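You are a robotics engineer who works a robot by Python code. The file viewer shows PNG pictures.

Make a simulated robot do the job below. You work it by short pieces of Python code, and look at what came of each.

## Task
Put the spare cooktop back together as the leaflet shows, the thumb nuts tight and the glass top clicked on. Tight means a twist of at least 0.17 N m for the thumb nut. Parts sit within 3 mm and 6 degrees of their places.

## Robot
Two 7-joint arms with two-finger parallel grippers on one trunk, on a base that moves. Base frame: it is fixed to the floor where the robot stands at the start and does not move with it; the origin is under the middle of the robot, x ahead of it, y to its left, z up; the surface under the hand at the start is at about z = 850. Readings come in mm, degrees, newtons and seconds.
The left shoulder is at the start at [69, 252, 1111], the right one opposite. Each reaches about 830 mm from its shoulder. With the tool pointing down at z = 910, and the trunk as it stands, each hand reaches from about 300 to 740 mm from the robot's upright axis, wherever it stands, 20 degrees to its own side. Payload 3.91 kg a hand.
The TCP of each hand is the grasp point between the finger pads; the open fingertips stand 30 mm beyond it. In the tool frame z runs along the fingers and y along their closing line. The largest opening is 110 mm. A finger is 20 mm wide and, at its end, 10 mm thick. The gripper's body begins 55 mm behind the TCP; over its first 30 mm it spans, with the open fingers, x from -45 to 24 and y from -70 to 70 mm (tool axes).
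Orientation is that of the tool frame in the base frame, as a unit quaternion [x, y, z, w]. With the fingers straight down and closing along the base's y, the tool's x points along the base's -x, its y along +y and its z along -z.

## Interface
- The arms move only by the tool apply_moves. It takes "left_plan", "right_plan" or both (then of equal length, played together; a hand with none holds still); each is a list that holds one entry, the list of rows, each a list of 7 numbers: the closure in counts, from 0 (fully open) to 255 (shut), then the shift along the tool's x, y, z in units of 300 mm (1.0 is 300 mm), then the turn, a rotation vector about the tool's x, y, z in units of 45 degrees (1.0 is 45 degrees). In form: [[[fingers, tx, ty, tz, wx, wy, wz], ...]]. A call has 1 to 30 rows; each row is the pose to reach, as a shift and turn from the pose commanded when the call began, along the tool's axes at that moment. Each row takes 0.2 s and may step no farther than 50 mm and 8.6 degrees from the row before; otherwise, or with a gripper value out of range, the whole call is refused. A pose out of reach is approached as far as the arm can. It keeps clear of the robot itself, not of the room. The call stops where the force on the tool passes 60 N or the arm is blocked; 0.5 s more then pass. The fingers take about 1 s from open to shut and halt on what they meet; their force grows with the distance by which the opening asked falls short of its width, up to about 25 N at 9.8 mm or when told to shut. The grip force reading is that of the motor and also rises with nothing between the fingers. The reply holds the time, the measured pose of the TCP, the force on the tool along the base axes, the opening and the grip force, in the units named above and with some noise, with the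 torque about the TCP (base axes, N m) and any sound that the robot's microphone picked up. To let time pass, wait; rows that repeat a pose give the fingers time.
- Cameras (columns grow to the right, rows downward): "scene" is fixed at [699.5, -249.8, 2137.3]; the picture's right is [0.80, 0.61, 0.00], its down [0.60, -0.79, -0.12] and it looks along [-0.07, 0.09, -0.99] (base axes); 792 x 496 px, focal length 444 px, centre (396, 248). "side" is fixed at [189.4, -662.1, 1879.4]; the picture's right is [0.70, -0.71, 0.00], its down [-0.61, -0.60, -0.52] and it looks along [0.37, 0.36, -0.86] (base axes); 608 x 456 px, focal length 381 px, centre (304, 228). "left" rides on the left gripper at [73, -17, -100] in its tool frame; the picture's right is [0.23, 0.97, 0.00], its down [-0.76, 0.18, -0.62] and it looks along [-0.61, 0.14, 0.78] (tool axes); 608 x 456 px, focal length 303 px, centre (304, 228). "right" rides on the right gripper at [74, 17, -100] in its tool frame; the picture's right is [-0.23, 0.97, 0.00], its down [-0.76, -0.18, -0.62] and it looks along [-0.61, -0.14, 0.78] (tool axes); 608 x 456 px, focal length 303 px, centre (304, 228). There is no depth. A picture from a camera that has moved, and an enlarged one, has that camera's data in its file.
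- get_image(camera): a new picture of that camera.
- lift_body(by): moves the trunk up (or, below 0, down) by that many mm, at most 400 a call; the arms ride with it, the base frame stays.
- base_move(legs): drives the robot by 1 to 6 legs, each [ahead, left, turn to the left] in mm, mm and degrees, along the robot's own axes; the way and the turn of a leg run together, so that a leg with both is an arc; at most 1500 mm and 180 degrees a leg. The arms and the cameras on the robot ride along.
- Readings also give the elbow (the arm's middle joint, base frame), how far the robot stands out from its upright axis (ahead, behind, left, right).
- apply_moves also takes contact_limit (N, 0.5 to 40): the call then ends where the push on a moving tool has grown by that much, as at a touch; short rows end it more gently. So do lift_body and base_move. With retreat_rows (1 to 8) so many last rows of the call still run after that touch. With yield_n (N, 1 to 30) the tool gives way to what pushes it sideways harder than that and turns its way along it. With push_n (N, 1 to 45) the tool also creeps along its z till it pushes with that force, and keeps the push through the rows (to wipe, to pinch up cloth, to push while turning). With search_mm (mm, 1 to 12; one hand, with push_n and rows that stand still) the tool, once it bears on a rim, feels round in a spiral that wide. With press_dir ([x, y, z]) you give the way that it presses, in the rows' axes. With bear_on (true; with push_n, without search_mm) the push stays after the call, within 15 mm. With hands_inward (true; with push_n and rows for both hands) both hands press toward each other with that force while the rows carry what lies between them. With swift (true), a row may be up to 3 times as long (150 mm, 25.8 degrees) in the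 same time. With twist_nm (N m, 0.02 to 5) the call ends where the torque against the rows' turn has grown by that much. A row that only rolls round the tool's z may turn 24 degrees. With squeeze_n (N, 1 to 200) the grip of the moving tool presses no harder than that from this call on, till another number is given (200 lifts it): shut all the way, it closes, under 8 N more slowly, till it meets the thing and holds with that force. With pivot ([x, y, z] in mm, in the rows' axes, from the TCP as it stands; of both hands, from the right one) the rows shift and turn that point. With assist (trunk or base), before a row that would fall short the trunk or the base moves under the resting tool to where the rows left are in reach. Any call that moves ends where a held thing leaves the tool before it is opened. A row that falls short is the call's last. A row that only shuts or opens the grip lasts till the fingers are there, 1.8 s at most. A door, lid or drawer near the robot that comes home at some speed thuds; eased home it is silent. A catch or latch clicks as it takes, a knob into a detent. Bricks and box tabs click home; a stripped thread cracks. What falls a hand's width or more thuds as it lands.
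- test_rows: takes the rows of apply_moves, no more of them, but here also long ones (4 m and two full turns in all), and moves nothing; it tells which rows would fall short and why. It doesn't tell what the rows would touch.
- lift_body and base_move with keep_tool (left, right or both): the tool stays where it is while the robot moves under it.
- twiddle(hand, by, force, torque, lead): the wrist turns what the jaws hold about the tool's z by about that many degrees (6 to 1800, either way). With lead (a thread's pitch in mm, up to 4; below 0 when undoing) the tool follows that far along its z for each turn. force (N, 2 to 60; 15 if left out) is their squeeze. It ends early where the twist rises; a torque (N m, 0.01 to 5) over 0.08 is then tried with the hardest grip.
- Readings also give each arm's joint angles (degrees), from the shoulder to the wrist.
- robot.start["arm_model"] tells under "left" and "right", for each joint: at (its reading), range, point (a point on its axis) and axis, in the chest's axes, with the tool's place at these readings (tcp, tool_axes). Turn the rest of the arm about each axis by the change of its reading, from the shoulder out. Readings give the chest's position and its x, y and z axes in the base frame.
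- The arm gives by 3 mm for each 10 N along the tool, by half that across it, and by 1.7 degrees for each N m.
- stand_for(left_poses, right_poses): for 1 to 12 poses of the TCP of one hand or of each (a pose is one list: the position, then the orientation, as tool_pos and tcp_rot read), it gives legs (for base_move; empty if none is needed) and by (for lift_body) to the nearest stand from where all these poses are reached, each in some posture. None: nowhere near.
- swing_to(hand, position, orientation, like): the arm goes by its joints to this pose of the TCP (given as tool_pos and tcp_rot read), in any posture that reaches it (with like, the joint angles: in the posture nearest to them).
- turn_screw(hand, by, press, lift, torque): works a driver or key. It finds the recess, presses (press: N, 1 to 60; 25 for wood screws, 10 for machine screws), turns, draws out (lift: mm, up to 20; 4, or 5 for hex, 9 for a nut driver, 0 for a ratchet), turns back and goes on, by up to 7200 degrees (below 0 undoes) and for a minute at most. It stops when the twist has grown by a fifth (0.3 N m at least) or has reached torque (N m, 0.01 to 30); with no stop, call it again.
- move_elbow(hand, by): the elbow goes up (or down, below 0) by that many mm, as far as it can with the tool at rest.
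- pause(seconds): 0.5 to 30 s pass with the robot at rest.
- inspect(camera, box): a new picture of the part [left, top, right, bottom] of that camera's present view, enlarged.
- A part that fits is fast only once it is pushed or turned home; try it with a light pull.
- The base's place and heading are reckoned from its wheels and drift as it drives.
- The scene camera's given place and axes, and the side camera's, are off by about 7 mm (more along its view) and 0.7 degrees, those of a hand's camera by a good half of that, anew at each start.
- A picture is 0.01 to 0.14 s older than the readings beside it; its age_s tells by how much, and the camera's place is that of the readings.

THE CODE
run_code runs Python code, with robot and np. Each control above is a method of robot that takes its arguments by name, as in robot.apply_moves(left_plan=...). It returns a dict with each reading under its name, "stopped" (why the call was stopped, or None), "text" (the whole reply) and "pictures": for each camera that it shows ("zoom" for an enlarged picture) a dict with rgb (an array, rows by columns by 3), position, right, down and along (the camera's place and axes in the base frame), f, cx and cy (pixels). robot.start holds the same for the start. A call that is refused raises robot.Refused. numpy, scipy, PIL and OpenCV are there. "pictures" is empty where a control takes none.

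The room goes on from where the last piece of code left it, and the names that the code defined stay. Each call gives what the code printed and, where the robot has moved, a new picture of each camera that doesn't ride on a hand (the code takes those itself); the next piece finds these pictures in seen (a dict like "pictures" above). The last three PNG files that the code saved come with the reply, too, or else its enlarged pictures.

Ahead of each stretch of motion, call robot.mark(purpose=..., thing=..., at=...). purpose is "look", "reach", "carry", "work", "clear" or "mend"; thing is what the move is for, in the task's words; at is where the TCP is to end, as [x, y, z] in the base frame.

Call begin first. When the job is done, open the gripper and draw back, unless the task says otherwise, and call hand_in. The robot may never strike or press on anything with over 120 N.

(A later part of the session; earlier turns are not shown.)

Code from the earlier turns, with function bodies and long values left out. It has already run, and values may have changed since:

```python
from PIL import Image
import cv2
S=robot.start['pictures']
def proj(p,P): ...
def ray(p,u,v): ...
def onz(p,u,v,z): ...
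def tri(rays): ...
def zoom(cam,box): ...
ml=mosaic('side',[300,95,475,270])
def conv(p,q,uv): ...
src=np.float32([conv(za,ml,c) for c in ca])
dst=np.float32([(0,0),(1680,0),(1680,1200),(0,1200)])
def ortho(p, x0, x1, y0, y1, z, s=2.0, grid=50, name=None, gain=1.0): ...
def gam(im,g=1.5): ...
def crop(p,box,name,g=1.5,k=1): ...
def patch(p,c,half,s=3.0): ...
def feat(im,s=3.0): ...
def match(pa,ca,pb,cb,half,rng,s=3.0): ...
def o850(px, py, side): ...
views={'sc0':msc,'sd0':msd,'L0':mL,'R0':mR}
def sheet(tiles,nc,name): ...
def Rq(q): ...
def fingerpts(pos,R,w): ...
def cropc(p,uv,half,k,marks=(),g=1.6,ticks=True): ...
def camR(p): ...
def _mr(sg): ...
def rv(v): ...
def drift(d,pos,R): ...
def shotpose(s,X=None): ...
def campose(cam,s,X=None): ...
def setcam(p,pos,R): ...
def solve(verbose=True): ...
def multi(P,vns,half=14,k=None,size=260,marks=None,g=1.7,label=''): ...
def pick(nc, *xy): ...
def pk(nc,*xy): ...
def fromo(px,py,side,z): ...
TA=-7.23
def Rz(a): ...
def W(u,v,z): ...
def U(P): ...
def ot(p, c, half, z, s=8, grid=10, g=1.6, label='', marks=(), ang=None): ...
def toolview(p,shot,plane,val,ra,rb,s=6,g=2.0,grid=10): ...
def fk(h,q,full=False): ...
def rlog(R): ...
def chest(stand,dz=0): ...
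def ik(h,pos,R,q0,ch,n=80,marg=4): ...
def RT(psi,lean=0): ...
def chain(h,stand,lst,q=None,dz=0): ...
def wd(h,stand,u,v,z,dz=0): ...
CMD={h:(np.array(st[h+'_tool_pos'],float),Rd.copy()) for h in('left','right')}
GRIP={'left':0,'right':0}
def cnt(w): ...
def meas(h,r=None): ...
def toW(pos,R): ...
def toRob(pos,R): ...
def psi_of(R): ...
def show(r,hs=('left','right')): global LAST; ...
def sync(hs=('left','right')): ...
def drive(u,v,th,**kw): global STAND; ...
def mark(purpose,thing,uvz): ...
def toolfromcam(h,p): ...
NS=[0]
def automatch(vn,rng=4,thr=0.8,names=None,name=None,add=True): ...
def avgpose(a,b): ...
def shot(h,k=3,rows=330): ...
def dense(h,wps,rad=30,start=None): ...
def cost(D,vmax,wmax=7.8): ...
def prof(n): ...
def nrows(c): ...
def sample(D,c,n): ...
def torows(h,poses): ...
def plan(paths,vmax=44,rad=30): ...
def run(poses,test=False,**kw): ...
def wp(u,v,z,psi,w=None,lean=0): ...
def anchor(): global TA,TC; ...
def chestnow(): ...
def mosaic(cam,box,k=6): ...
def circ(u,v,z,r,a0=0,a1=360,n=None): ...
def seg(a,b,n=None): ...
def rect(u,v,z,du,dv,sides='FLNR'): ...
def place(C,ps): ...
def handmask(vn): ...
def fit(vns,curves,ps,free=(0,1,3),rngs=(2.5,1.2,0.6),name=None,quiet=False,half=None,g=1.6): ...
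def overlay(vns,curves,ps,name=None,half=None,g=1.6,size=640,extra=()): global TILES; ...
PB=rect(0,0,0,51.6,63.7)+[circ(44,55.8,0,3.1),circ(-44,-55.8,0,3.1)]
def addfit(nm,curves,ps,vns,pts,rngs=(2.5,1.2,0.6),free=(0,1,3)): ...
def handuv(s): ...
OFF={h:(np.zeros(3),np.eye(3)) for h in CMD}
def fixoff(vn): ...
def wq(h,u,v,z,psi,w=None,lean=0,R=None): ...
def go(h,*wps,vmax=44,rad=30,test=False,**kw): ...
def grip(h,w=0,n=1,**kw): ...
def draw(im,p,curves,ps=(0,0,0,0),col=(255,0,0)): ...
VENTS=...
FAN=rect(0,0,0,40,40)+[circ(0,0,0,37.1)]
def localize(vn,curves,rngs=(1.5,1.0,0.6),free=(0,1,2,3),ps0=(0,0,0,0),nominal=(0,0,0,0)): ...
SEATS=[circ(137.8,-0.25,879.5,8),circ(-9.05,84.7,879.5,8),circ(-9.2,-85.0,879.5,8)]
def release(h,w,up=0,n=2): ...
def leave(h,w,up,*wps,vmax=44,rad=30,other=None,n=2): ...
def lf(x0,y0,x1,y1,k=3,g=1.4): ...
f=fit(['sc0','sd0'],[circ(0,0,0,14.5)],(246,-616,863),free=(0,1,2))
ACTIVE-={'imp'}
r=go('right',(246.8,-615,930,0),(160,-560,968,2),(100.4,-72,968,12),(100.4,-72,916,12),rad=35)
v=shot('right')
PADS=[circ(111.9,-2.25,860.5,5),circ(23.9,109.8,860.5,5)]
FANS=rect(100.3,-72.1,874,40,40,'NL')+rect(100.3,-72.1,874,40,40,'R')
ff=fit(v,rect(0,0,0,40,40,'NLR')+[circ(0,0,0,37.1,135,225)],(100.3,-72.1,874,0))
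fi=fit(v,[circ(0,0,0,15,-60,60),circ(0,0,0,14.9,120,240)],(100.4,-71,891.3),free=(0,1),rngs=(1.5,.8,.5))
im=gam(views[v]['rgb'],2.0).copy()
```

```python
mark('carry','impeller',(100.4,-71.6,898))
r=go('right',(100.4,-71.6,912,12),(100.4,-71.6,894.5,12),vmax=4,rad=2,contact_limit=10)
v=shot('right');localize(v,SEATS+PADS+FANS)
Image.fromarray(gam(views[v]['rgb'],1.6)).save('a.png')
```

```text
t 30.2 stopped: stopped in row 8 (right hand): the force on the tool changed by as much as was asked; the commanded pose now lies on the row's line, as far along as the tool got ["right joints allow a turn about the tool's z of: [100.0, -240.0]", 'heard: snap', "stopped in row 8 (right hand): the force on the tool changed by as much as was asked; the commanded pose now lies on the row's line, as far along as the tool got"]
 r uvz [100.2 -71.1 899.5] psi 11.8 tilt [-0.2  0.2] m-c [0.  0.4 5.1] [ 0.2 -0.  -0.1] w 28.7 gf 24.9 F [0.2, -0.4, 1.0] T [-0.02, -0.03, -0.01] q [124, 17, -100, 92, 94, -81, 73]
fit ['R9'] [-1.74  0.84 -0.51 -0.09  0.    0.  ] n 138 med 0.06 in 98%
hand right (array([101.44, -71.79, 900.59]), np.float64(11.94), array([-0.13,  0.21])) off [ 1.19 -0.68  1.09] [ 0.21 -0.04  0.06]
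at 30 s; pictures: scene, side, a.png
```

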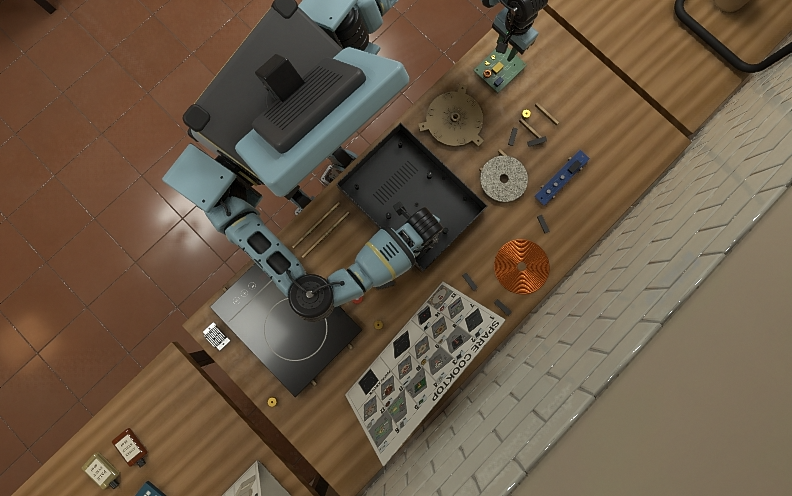

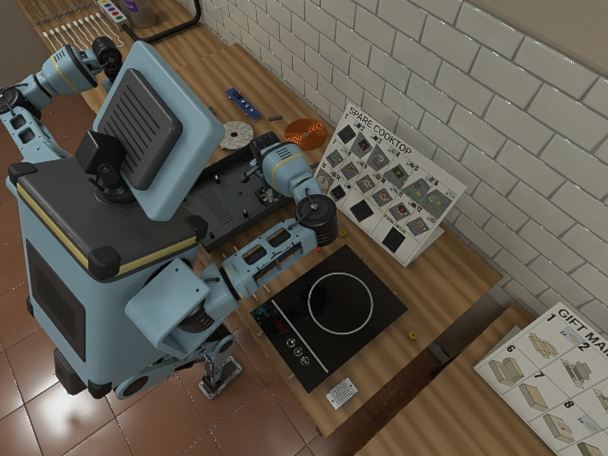

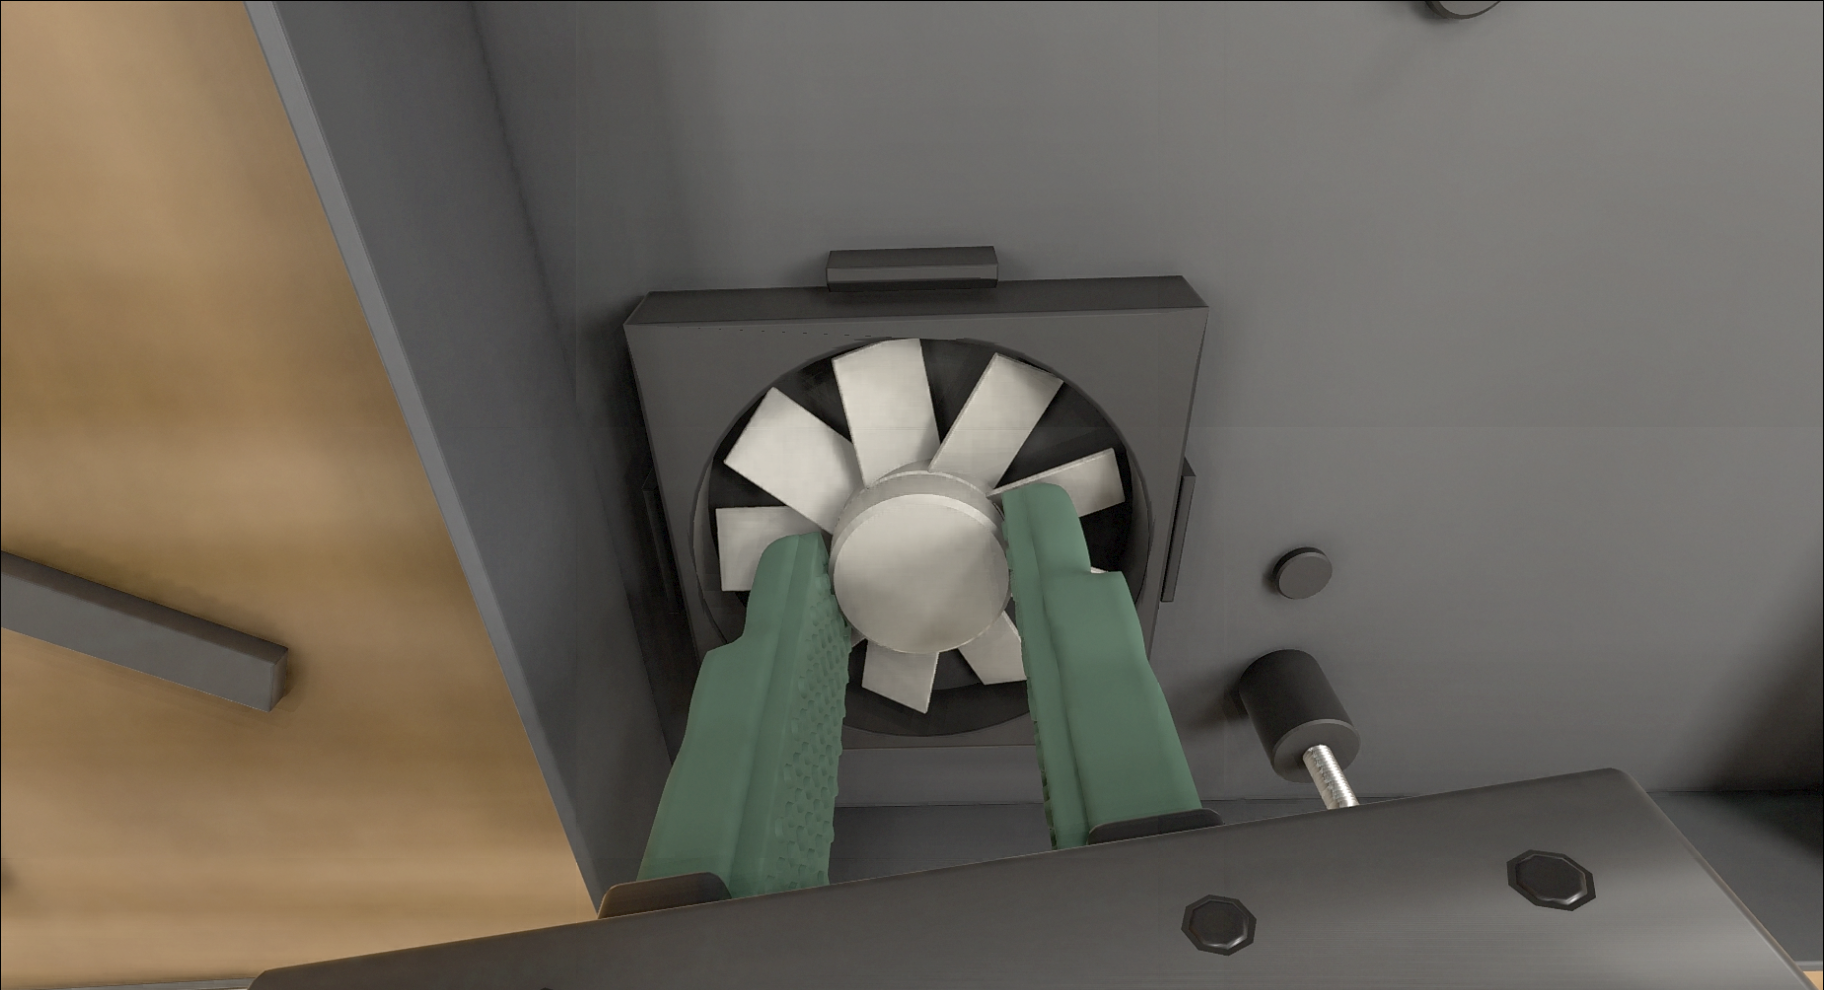

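```python
def run(poses,test=False,**kw):
    n=len(next(iter(poses.values())))
    if test:
        k=max(1,int(np.ceil(n/30))); r=robot.test_rows(**{h+'_plan':[torows(h,P[k-1::k][:29]+P[-1:])] for h,P in poses.items()});print(n,'rows:',r['text']);return r
    import re
    for i in range(0,n,30):
        st0={h:CMD[h] for h in poses}
        r=robot.apply_moves(**{h+'_plan':[torows(h,P[i:i+30])] for h,P in poses.items()},**kw)
        for h,P in poses.items():
            p,R,g=P[i:i+30][-1];GRIP[h]=g;CMD[h]=(p,R)
        if r['stopped']: break
    show(r,list(poses))
    for h,P in poses.items():
        if r['stopped'] and 'on the row' in r['stopped']:
            L=[st0[h]]+[x[:2] for x in P[i:i+30]];m=meas(h)[0];best=None
            for a,b in zip(L[:-1],L[1:]):
                d=b[0]-a[0];t=np.clip((m-a[0])@d/max(d@d,1e-9),0,1);q=a[0]+d*t;e=np.linalg.norm(q-m)
                if best is None or e<best[0]: best=(e,q,rv(rlog(b[1]@a[1].T)*t)@a[1])
            CMD[h]=best[1:]
        elif r['stopped'] or kw.get('push_n'):
            CMD[h]=(meas(h)[0],CMD[h][1] if np.degrees(np.linalg.norm(rlog(meas(h)[1]@CMD[h][1].T)))<1 else meas(h)[1])
    return r
def setoff(h,d=(0,0,0),w=(0,0,0)): OFF[h]=(Rz(TA)@np.array(d,float),rv(Rz(TA)@np.radians(w)))
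p_=toRob(W(100.4,-71.6,899.6)-Rz(TA)@np.array([0.11,-0.05,0.1]),np.eye(3))[0];CMD['right']=(p_,CMD['right'][1]);setoff('right',(0.3,-0.2,0))
fixoff('L3')
pcb=fit('L3',PB,(-94.3,479.4,862.8,-0.1));fit(['sc0','L3'],PB,pcb,free=(0,1,2,3))
def loc(ps,P): return Rz(-ps[3])@(np.array(P[:3])-ps[:3])
cap=fit(['sc0','sd0','L3'],rect(0,0,0,10,16),(-96.3,467.5,875.8,0),free=(0,1,2),rngs=(1.5,.8,.5),name='a.png');print('cap',loc(pcb,cap))
CLIP=sum([rect(a*5.2,b*12.5,0,1.25,2.8) for a in(1,-1) for b in(1,-1)],[])
cl=fit(['sc0','L3'],CLIP,(-130.3,472.3,870.5,0),free=(0,1,2),rngs=(1,.6,.4),name='b.png',g=1);print('clip',loc(pcb,cl))
TILES=[];T=[]
for P in((-68,513,871),(-128,513,871)): T+=multi(W(*P),['sc0','sd0','L3'],half=9,size=300,g=1.3)
sheet(T,3,'c.png')
```

```text
hand left (array([-95.05, 467.2 , 983.78]), np.float64(90.13), array([ 0.03, -0.16])) off [ 0.68  0.29 -1.16] [-0.16 -0.03  0.12]
fit ['L3'] [-94.3  479.49 862.8   -0.22   0.     0.  ] n 199 med 0.08 in 92%
fit ['sc0', 'L3'] [-94.25 479.42 863.26  -0.14   0.     0.  ] n 474 med 0.12 in 93%
fit ['sc0', 'sd0', 'L3'] [-96.53 467.97 876.9    0.     0.     0.  ] n 155 med 0.18 in 84%
cap [ -2.19158258 -11.53049574  14.09659562]
fit ['sc0', 'L3'] [-130.61  472.79  869.43    0.      0.      0.  ] n 144 med 0.16 in 69%
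clip [-36.28963919  -6.83746888   6.63059289]
at 30 s; pictures: a.png, b.png, c.png
```

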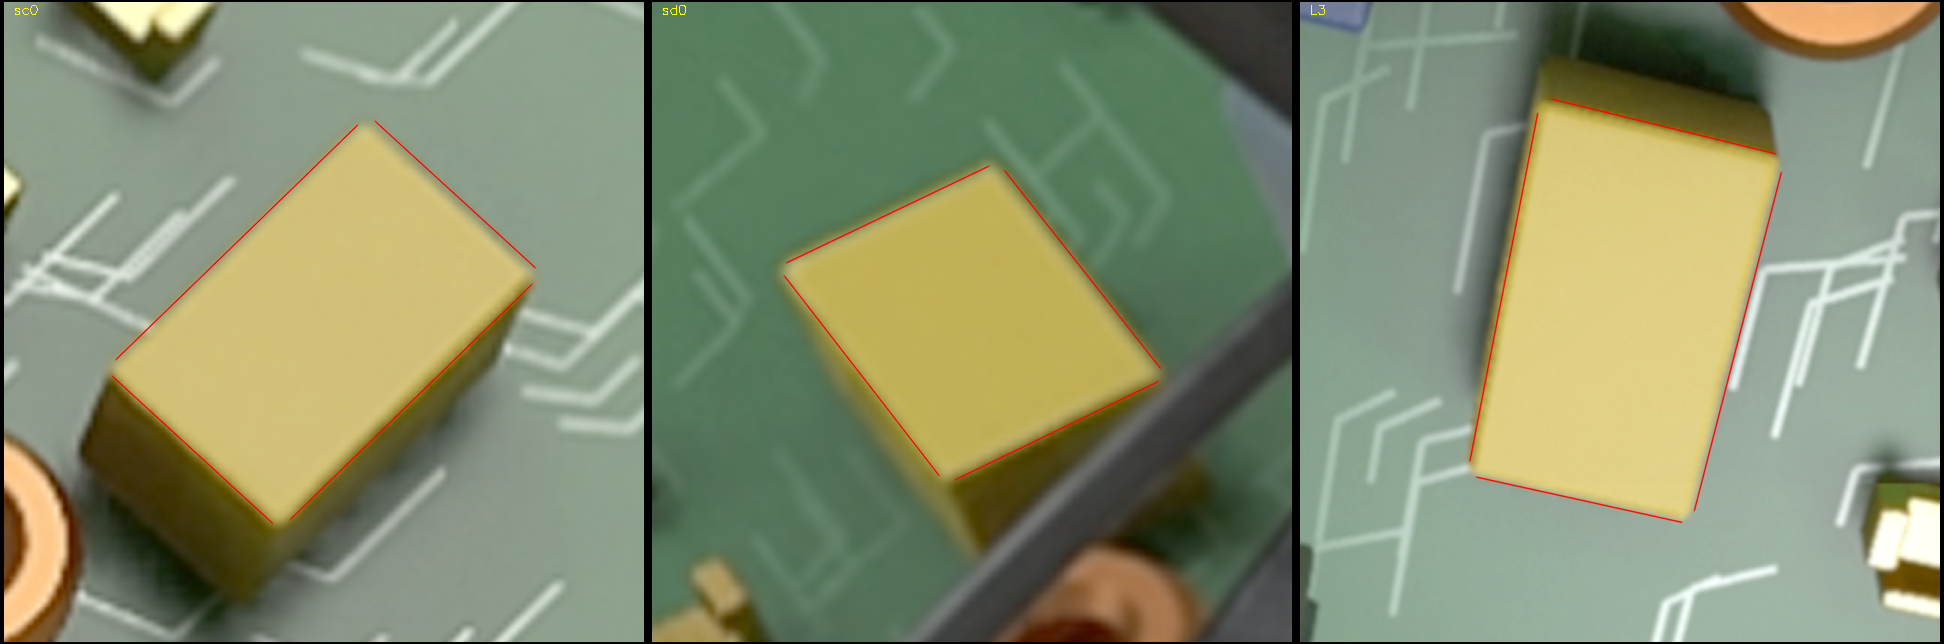

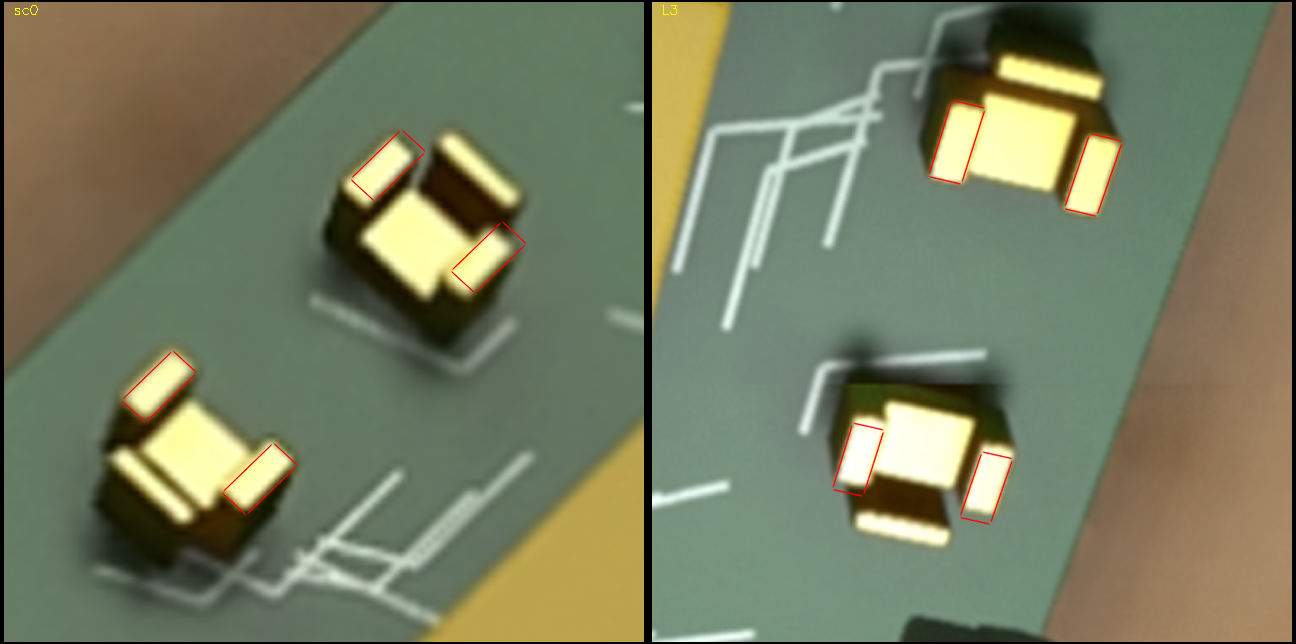

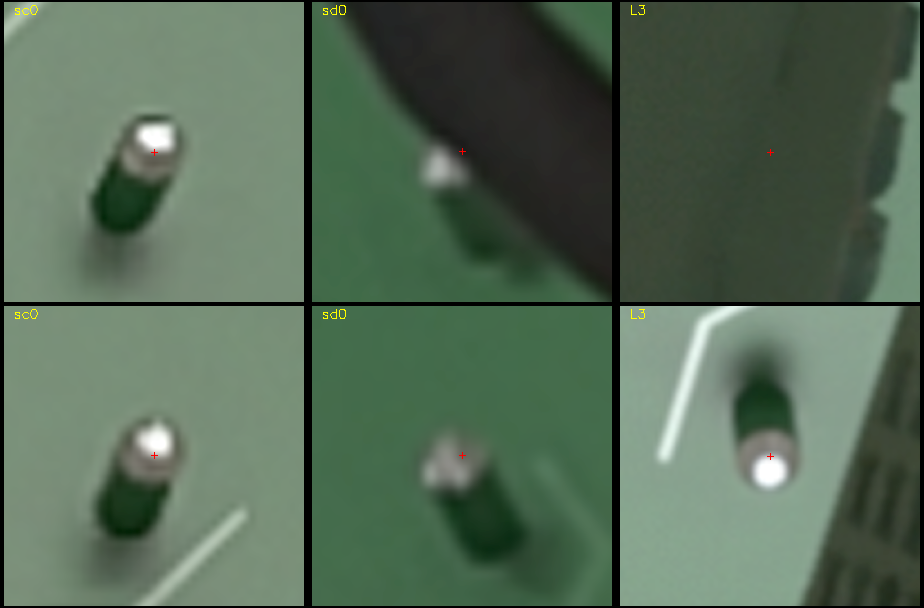

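```python
mark('reach','power board',(-96.5,472,897))
r=leave('right',38,0,(100.4,-71.6,975,12,40),(-111,-672.3,975,89,58),(-111,-672.3,930,89,58),rad=35,other=('left',[(-96.5,472,935,89.8,28),(-96.5,472,897,89.8,28)]))
r=grip('left',0)
assert 17<r['left_width']<22
ACTIVE-={'pb1','pb2'}
mark('carry','power board',(65.7,46.3,897))
r=go('left',(-96.5,472,972,89.8),(65.7,46.3,972,90),(65.7,46.3,911,90),rad=35)
v=shot('left');Image.fromarray(gam(views[v]['rgb'],1.6)).save('a.png')
vr=shot('right');Image.fromarray(gam(views[vr]['rgb'],1.3)).save('b.png')
```

```text
t 35.3 stopped: None ["left joints allow a turn about the tool's z of: [80.0, -250.0]", "right joints allow a turn about the tool's z of: [250.0, -80.0]"]
 r uvz [-114.  -671.3  931.4] psi 89.1 tilt [0.2 0.1] m-c [-2.6  1.1  1.4] [ 0.1 -0.2  0.1] w 57.4 gf 0.2 F [0.3, 0.1, -0.6] T [0.01, -0.02, 0.02] q [121, 129, -89, 123, 90, -93, -84]
 l uvz [-98.5 471.2 896.2] psi 89.7 tilt [ 0.2 -0.2] m-c [-1.4 -0.3 -2. ] [-0.3 -0.2  0. ] w 29.1 gf 0.1 F [0.3, 0.0, -0.4] T [0.01, 0.0, 0.01] q [129, 90, -105, 105, -91, 86, -85]
t 35.9 stopped: None ["left joints allow a turn about the tool's z of: [80.0, -250.0]"]
 l uvz [-98.5 471.2 896.2] psi 89.7 tilt [ 0.2 -0.2] m-c [-1.4 -0.3 -2. ] [-0.3 -0.2  0. ] w 19.3 gf 25.2 F [0.6, -0.2, 0.6] T [-0.02, 0.04, 0.04] q [129, 90, -105, 105, -91, 86, -85]
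t 39.3 stopped: None ["left joints allow a turn about the tool's z of: [140.0, -200.0]"]
 l uvz [ 64.8  45.2 910.7] psi 89.7 tilt [ 0.2 -0.2] m-c [-0.4 -0.8 -1.5] [-0.3 -0.2 -0.2] w 19.1 gf 24.6 F [0.0, 0.0, -0.6] T [0.02, 0.01, 0.02] q [123, 26, -100, 101, -87, 81, -26]
at 39 s; pictures: scene, side, a.png, b.png
```

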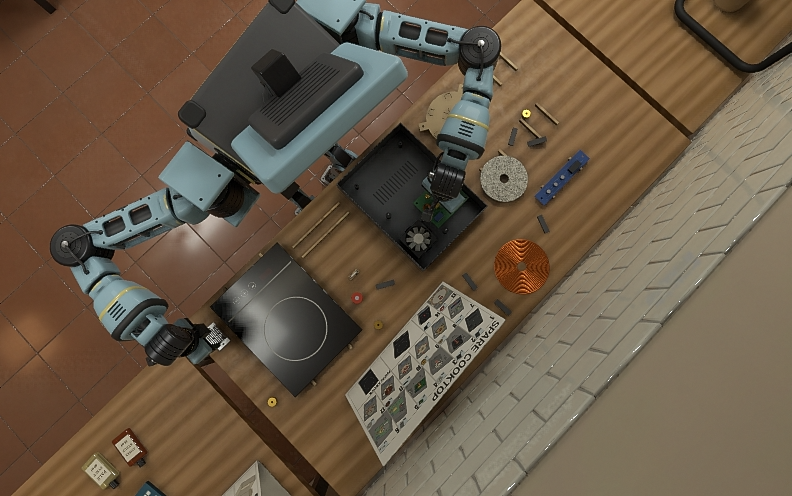

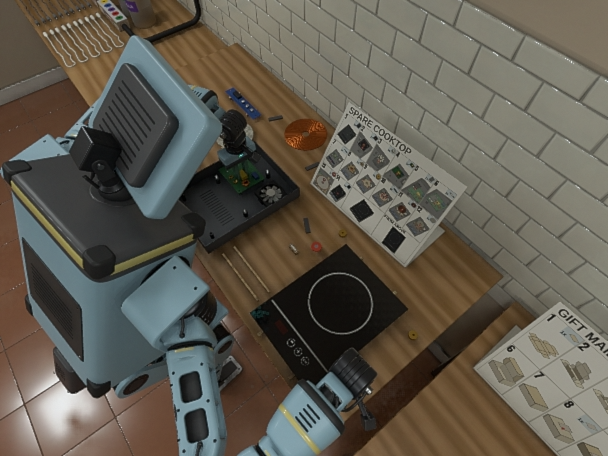

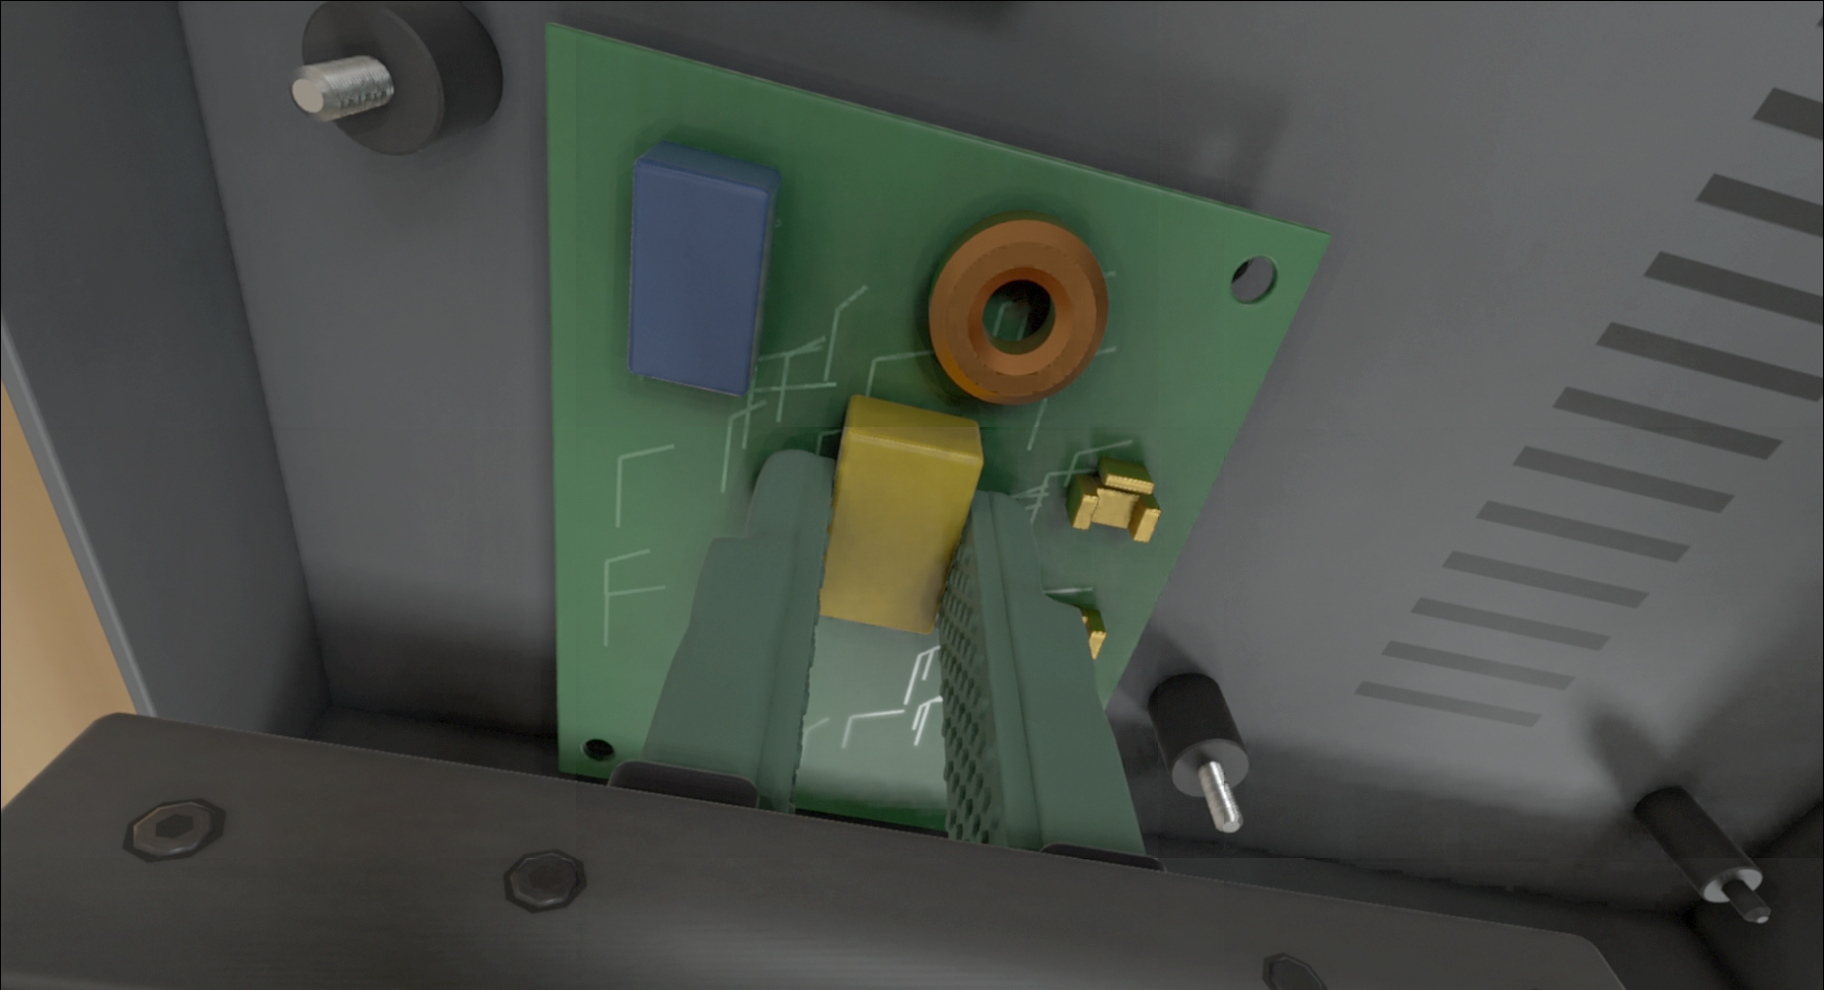

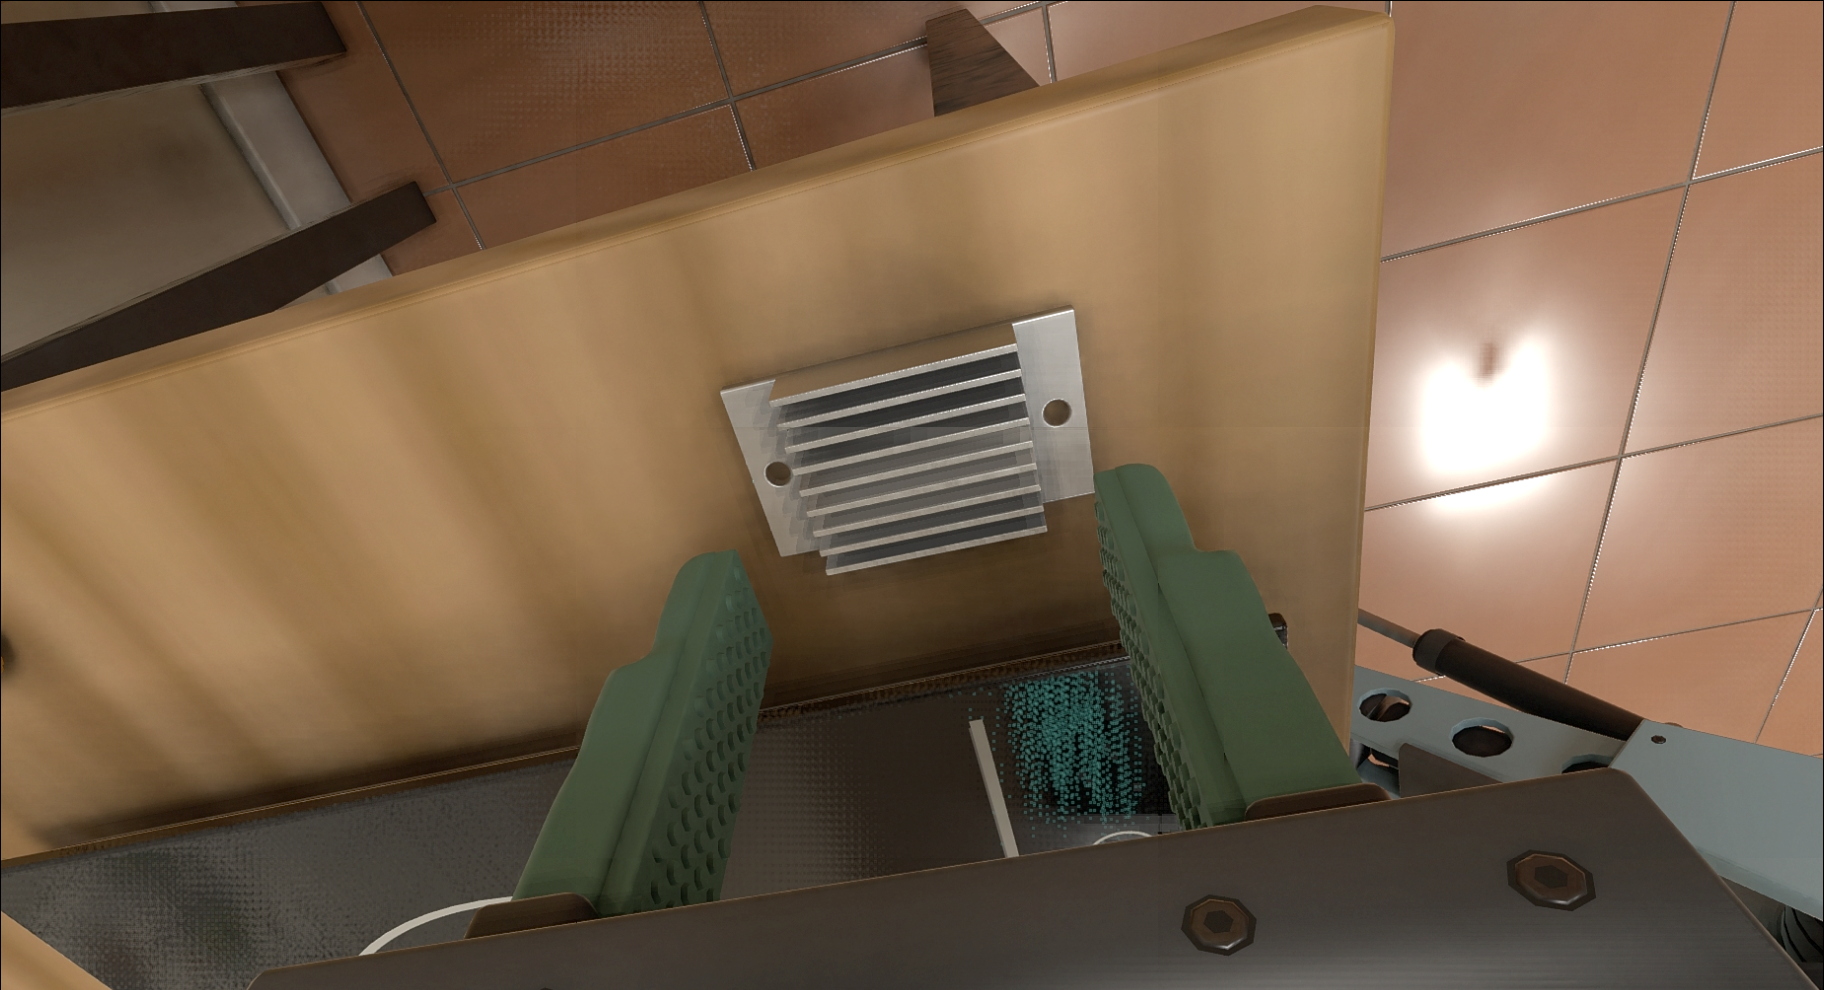

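```python
POSTS=[circ(-135.1,89.7,883.2,6),circ(-135.2,-90.2,883.2,6)]
def fixed(cam,P,half=110):
    c=dict(S[cam]);setcam(c,*campose(cam,None));uv=proj(c,P);d=(P-c['position'])@c['along'];hp=half*c['f']/d
    W_,H={'scene':(792,496)}.get(cam,(608,456))
    m=mosaic(cam,[max(0,uv[0]-hp),max(0,uv[1]-hp),min(W_,uv[0]+hp),min(H,uv[1]+hp)]);setcam(m,*campose(cam,None))
    NS[0]+=1;vn=cam[:2]+str(NS[0]);views[vn]=m;return vn
localize(v,SEATS+VENTS+POSTS,free=(0,1,2,3,4,5))
sd=fixed('side',W(68,54,875));sc=fixed('scene',W(68,54,875))
PB=rect(0,0,0,51.8,63.9)+[circ(44,56,0,3.1),circ(-44,-56,0,3.1)]
b1=fit(v,PB,(67.9,53.8,877,0),free=(0,1,2,3,4,5))
b2=fit([v,sd,sc],PB,b1,free=(0,1,2,3,4,5),name='a.png')
for P in place(np.array([[44,56,0],[-44,-56,0.]]),b2): print('hole',U(P).round(2))
a_=fit(['sc0','sd0','L0','L1'],[circ(0,0,0,5.8)],(23.8,-2.2,860.6),free=(0,1,2),rngs=(1,.6,.5))
a_=fit(['sc0','sd0','L0','L1'],[circ(0,0,0,5.8)],(111.7,109.6,860.6),free=(0,1,2),rngs=(1,.6,.5))
```

```text
fit ['L10'] [ 0.32 -5.09  0.41 -0.1  -0.3   0.01] n 542 med 0.10 in 98%
hand left (array([ 64.95,  45.04, 910.78]), np.float64(89.8), array([0.16, 0.15])) off [-0.07 -0.97 -1.38] [-0.01 -0.19 -0.08]
fit ['L10'] [ 66.95  53.57 876.36  -0.18   0.17  -0.28] n 190 med 0.04 in 95%
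fit ['L10', 'si12', 'sc13'] [ 66.94  53.77 876.14  -0.23   0.36  -0.09] n 660 med 0.17 in 80%
hole [111.17 109.59 876.56]
hole [ 22.71  -2.06 875.72]
fit ['sc0', 'sd0', 'L0', 'L1'] [ 23.89  -2.21 861.1    0.     0.     0.  ] n 84 med 0.21 in 61%
fit ['sc0', 'sd0', 'L0', 'L1'] [111.93 109.84 860.1    0.     0.     0.  ] n 91 med 0.32 in 54%
at 39 s; pictures: a.png
```

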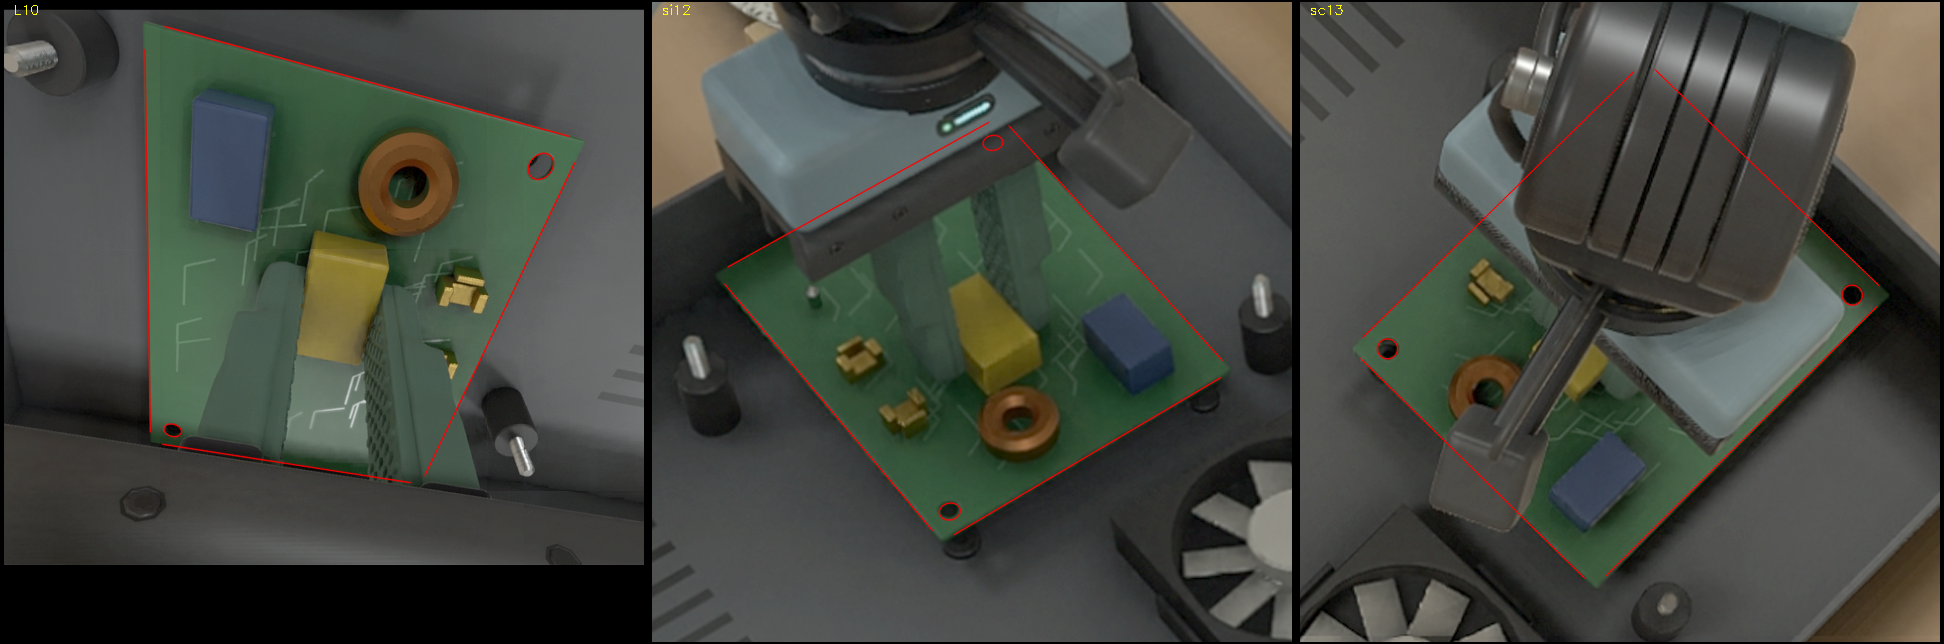

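```python
mark('carry','power board',(65.9,45.1,897))
r=go('left',(65.9,45.1,908,90),(65.9,45.1,892.5,90),vmax=4,rad=2,contact_limit=11)
v=shot('left');keep=OFF['left'];localize(v,SEATS+VENTS+POSTS,free=(0,1,2,3,4,5));OFF['left']=keep
sd=fixed('side',W(68,54,865))
b2=fit([v,sd],PB,(67.9,53.8,862.5,0),free=(0,1,2,3,4,5),name='a.png')
```

```text
t 40.9 stopped: None ["left joints allow a turn about the tool's z of: [140.0, -200.0]"]
 l uvz [ 66.7  47.1 897.3] psi 90.0 tilt [0.2 0. ] m-c [0.9 0.9 3.4] [-0.  -0.4 -0.1] w 19.1 gf 24.9 F [-2.4, 0.1, 6.5] T [-0.19, 0.05, -0.19] q [121, 26, -101, 100, -88, 80, -26]
fit ['L14'] [ 0.11 -1.65  0.05 -0.04 -0.14  0.02] n 478 med 0.10 in 98%
hand left (array([ 66.34,  45.54, 897.54]), np.float64(90.04), array([0.16, 0.08])) off [ 0.36 -0.53  3.66] [ 0.07 -0.35 -0.04]
fit ['L14', 'si15'] [ 68.36  54.45 862.75   0.07   0.04  -0.09] n 427 med 0.08 in 87%
at 41 s; pictures: scene, side, a.png
```

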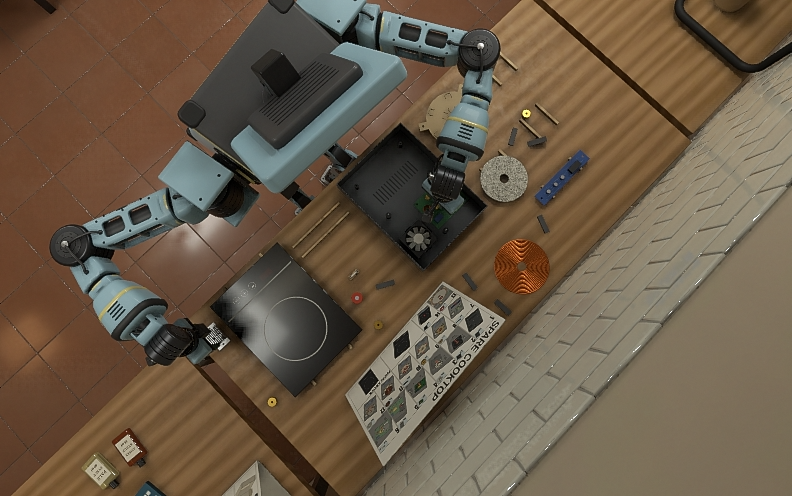

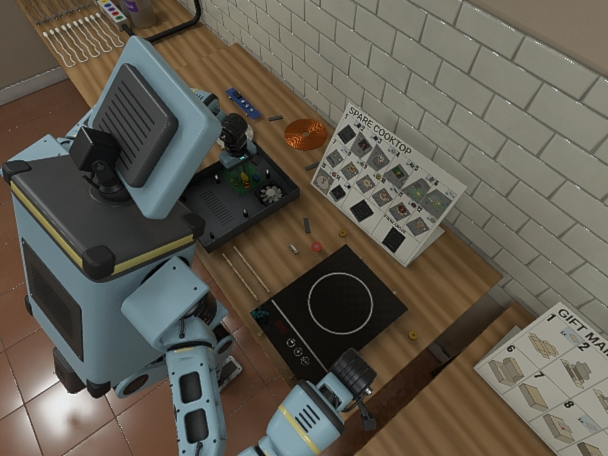

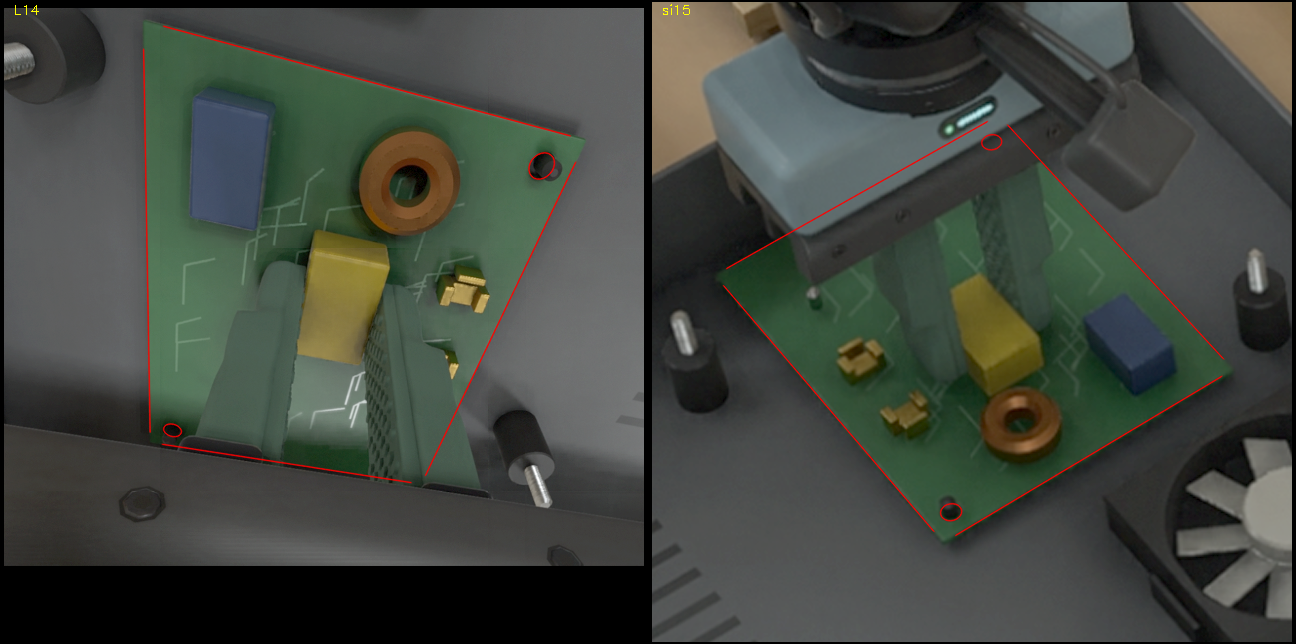

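```python
mark('work','power board',(65.9,45.1,897))
r=go('left',(65.5,44.7,887.5,90),vmax=3,rad=0)
HS=rect(0,0,0,36,20)+[circ(30,0,0,2.9),circ(-30,0,0,2.9)]
FINS=sum([rect(0,4.8*i,13,24,0.75,'LR') for i in range(-4,5)],[])
h0=fit(['sc0','sd0','R0'],HS,(-111,-672.3,852.2,-0.8),free=(0,1,2,3))
h1=fit(vr,HS,(-111,-672.3,852.2,-0.8),free=(0,1,2,3),name='a.png',g=1)
h2=fit(vr,FINS,h1,free=(0,1,2),rngs=(.6,.5),name='b.png',g=1)
fixoff(vr)
```

```text
t 41.8 stopped: None ["left joints allow a turn about the tool's z of: [140.0, -200.0]"]
 l uvz [ 66.7  47.1 897.3] psi 90.0 tilt [0.2 0. ] m-c [1.3 1.2 8.4] [-0.  -0.4 -0.1] w 19.1 gf 24.7 F [-1.6, 2.4, 17.8] T [0.03, 0.17, -0.14] q [121, 26, -101, 100, -89, 80, -26]
fit ['sc0', 'sd0', 'R0'] [-111.27 -672.59  851.71   -0.98    0.      0.  ] n 467 med 0.20 in 77%
fit ['R11'] [-111.65 -672.03  852.27   -0.99    0.      0.  ] n 155 med 0.13 in 100%
fit ['R11'] [-111.68 -672.1   851.47   -0.99    0.      0.  ] n 431 med 0.02 in 100%
hand right (array([-113.44, -672.21,  931.5 ]), np.float64(89.18), array([ 0.09, -0.01])) off [-2.14 -0.11  1.5 ] [-0.01 -0.09  0.18]
at 42 s; pictures: scene, side, a.png, b.png
```

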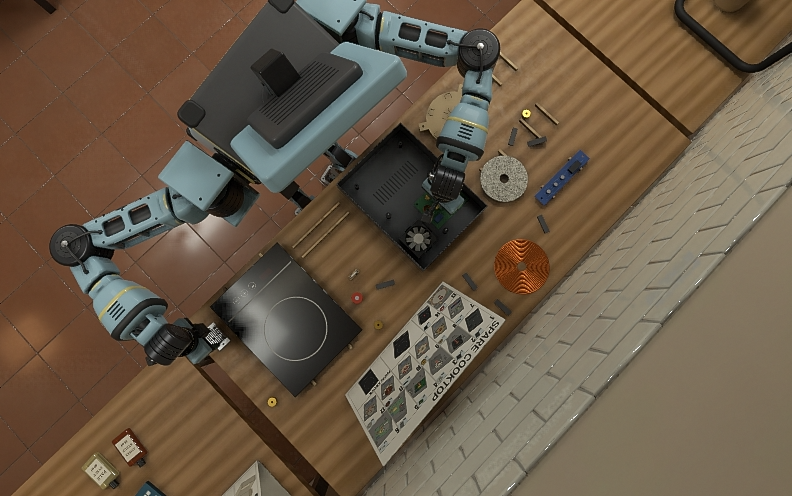

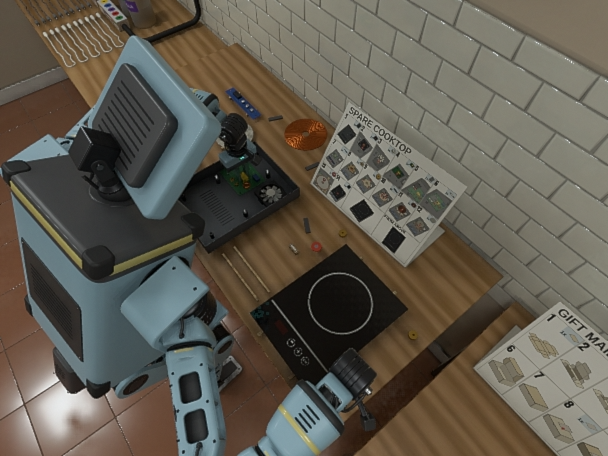

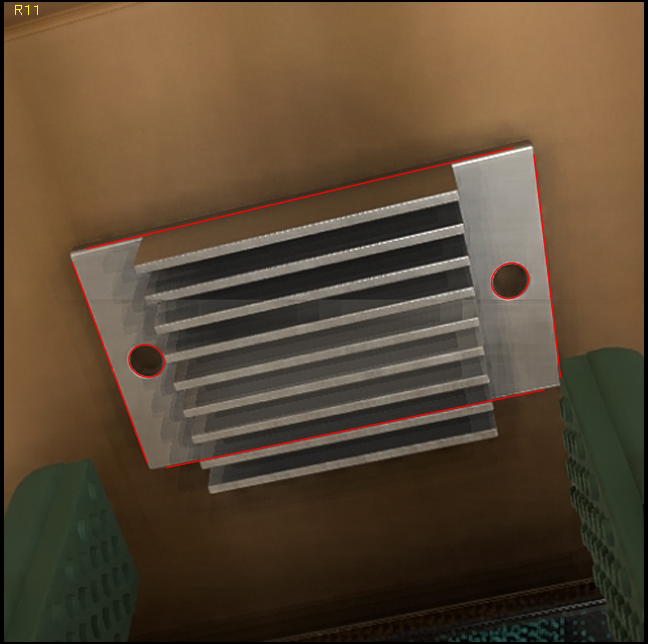

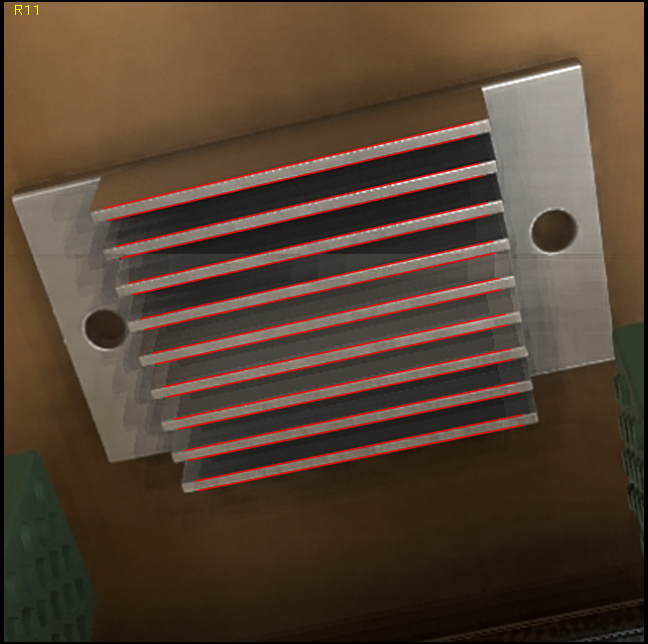

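```python
mark('reach','heat sink',(-111.65,-672.05,888.9))
r=leave('left',28,9.3,(65.9,45.1,975,90,30),(94,523,975,108,52),(94,523,945,108,52),rad=35,other=('right',[(-111.65,-672.05,910,89,56),(-111.65,-672.05,888.9,89,56)]))
r=grip('right',0)
assert 44<r['right_width']<50
ACTIVE-={'hs1','hs2'}
sd=fixed('side',W(68,54,865));sc=fixed('scene',W(68,54,865))
PCB=fit([sd,sc],PB,(68.2,54.2,862.7,0),free=(0,1,2,3))
setoff('right',(0.3,-0.2,0))
mark('carry','heat sink',(64.3,88.7,902))
r=go('right',(-111.65,-672.05,972,89),(64.3,88.7,972,90),(64.3,88.7,915,90),rad=35)
v=shot('right');Image.fromarray(gam(views[v]['rgb'],1.4)).save('a.png')
TILES=[];T=[]
for P in((34,34.5,8),(-34,34.5,8)): T+=multi(place(np.array([[P[0]-(8 if P[0]>0 else 0),P[1],P[2]]]),PCB)[0],[sc,sd],half=9,size=300,g=1.3)
sheet(T,2,'b.png')
```

```text
t 46.5 stopped: None ["left joints allow a turn about the tool's z of: [80.0, -260.0]", "right joints allow a turn about the tool's z of: [260.0, -90.0]"]
 l uvz [ 96.  524.1 945.3] psi 108.3 tilt [-0.3  0. ] m-c [ 1.9 -0.1 -1.1] [0.  0.1 0.2] w 51.5 gf 0.1 F [-0.7, 0.3, 0.1] T [0.03, 0.02, 0.0] q [121, 51, -96, 45, -86, 90, -88]
 r uvz [-109.6 -672.5  888.7] psi 89.1 tilt [0.1 0.1] m-c [-0.2 -0.5  1.3] [ 0.  -0.2  0.3] w 56.4 gf 0.0 F [-0.4, 0.0, 0.3] T [0.0, 0.02, 0.01] q [122, 127, -101, 122, 84, -85, -84]
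t 47.4 stopped: None ["right joints allow a turn about the tool's z of: [260.0, -90.0]"]
 r uvz [-109.6 -672.5  888.5] psi 89.0 tilt [0.1 0.1] m-c [-0.2 -0.5  1.1] [ 0.  -0.2  0.2] w 46.9 gf 25.3 F [0.8, 0.3, 0.6] T [-0.02, -0.02, 0.0] q [122, 127, -101, 122, 84, -85, -84]
fit ['si16', 'sc17'] [ 68.57  53.86 862.59  -0.04   0.     0.  ] n 550 med 0.12 in 94%
t 49.5 stopped: None ['right hand out of reach, approached as far as the arm can: row 8 (row 8: joint 4 at its end (1 is at the shoulder); short by 32.0 mm and 0.0 degrees)', "right joints allow a turn about the tool's z of: [210.0, -130.0]"]
 r uvz [ -65.7 -477.   973.7] psi 89.3 tilt [-0.1  0.1] m-c [-201.6 -544.4   58.7] [ 0.1  0.1 -0.7] w 46.9 gf 24.9 F [-0.8, -0.9, -0.2] T [-0.02, -0.01, 0.01] q [122, 103, -84, 144, 98, -96, -38]
at 49 s; pictures: scene, side, a.png, b.png
```

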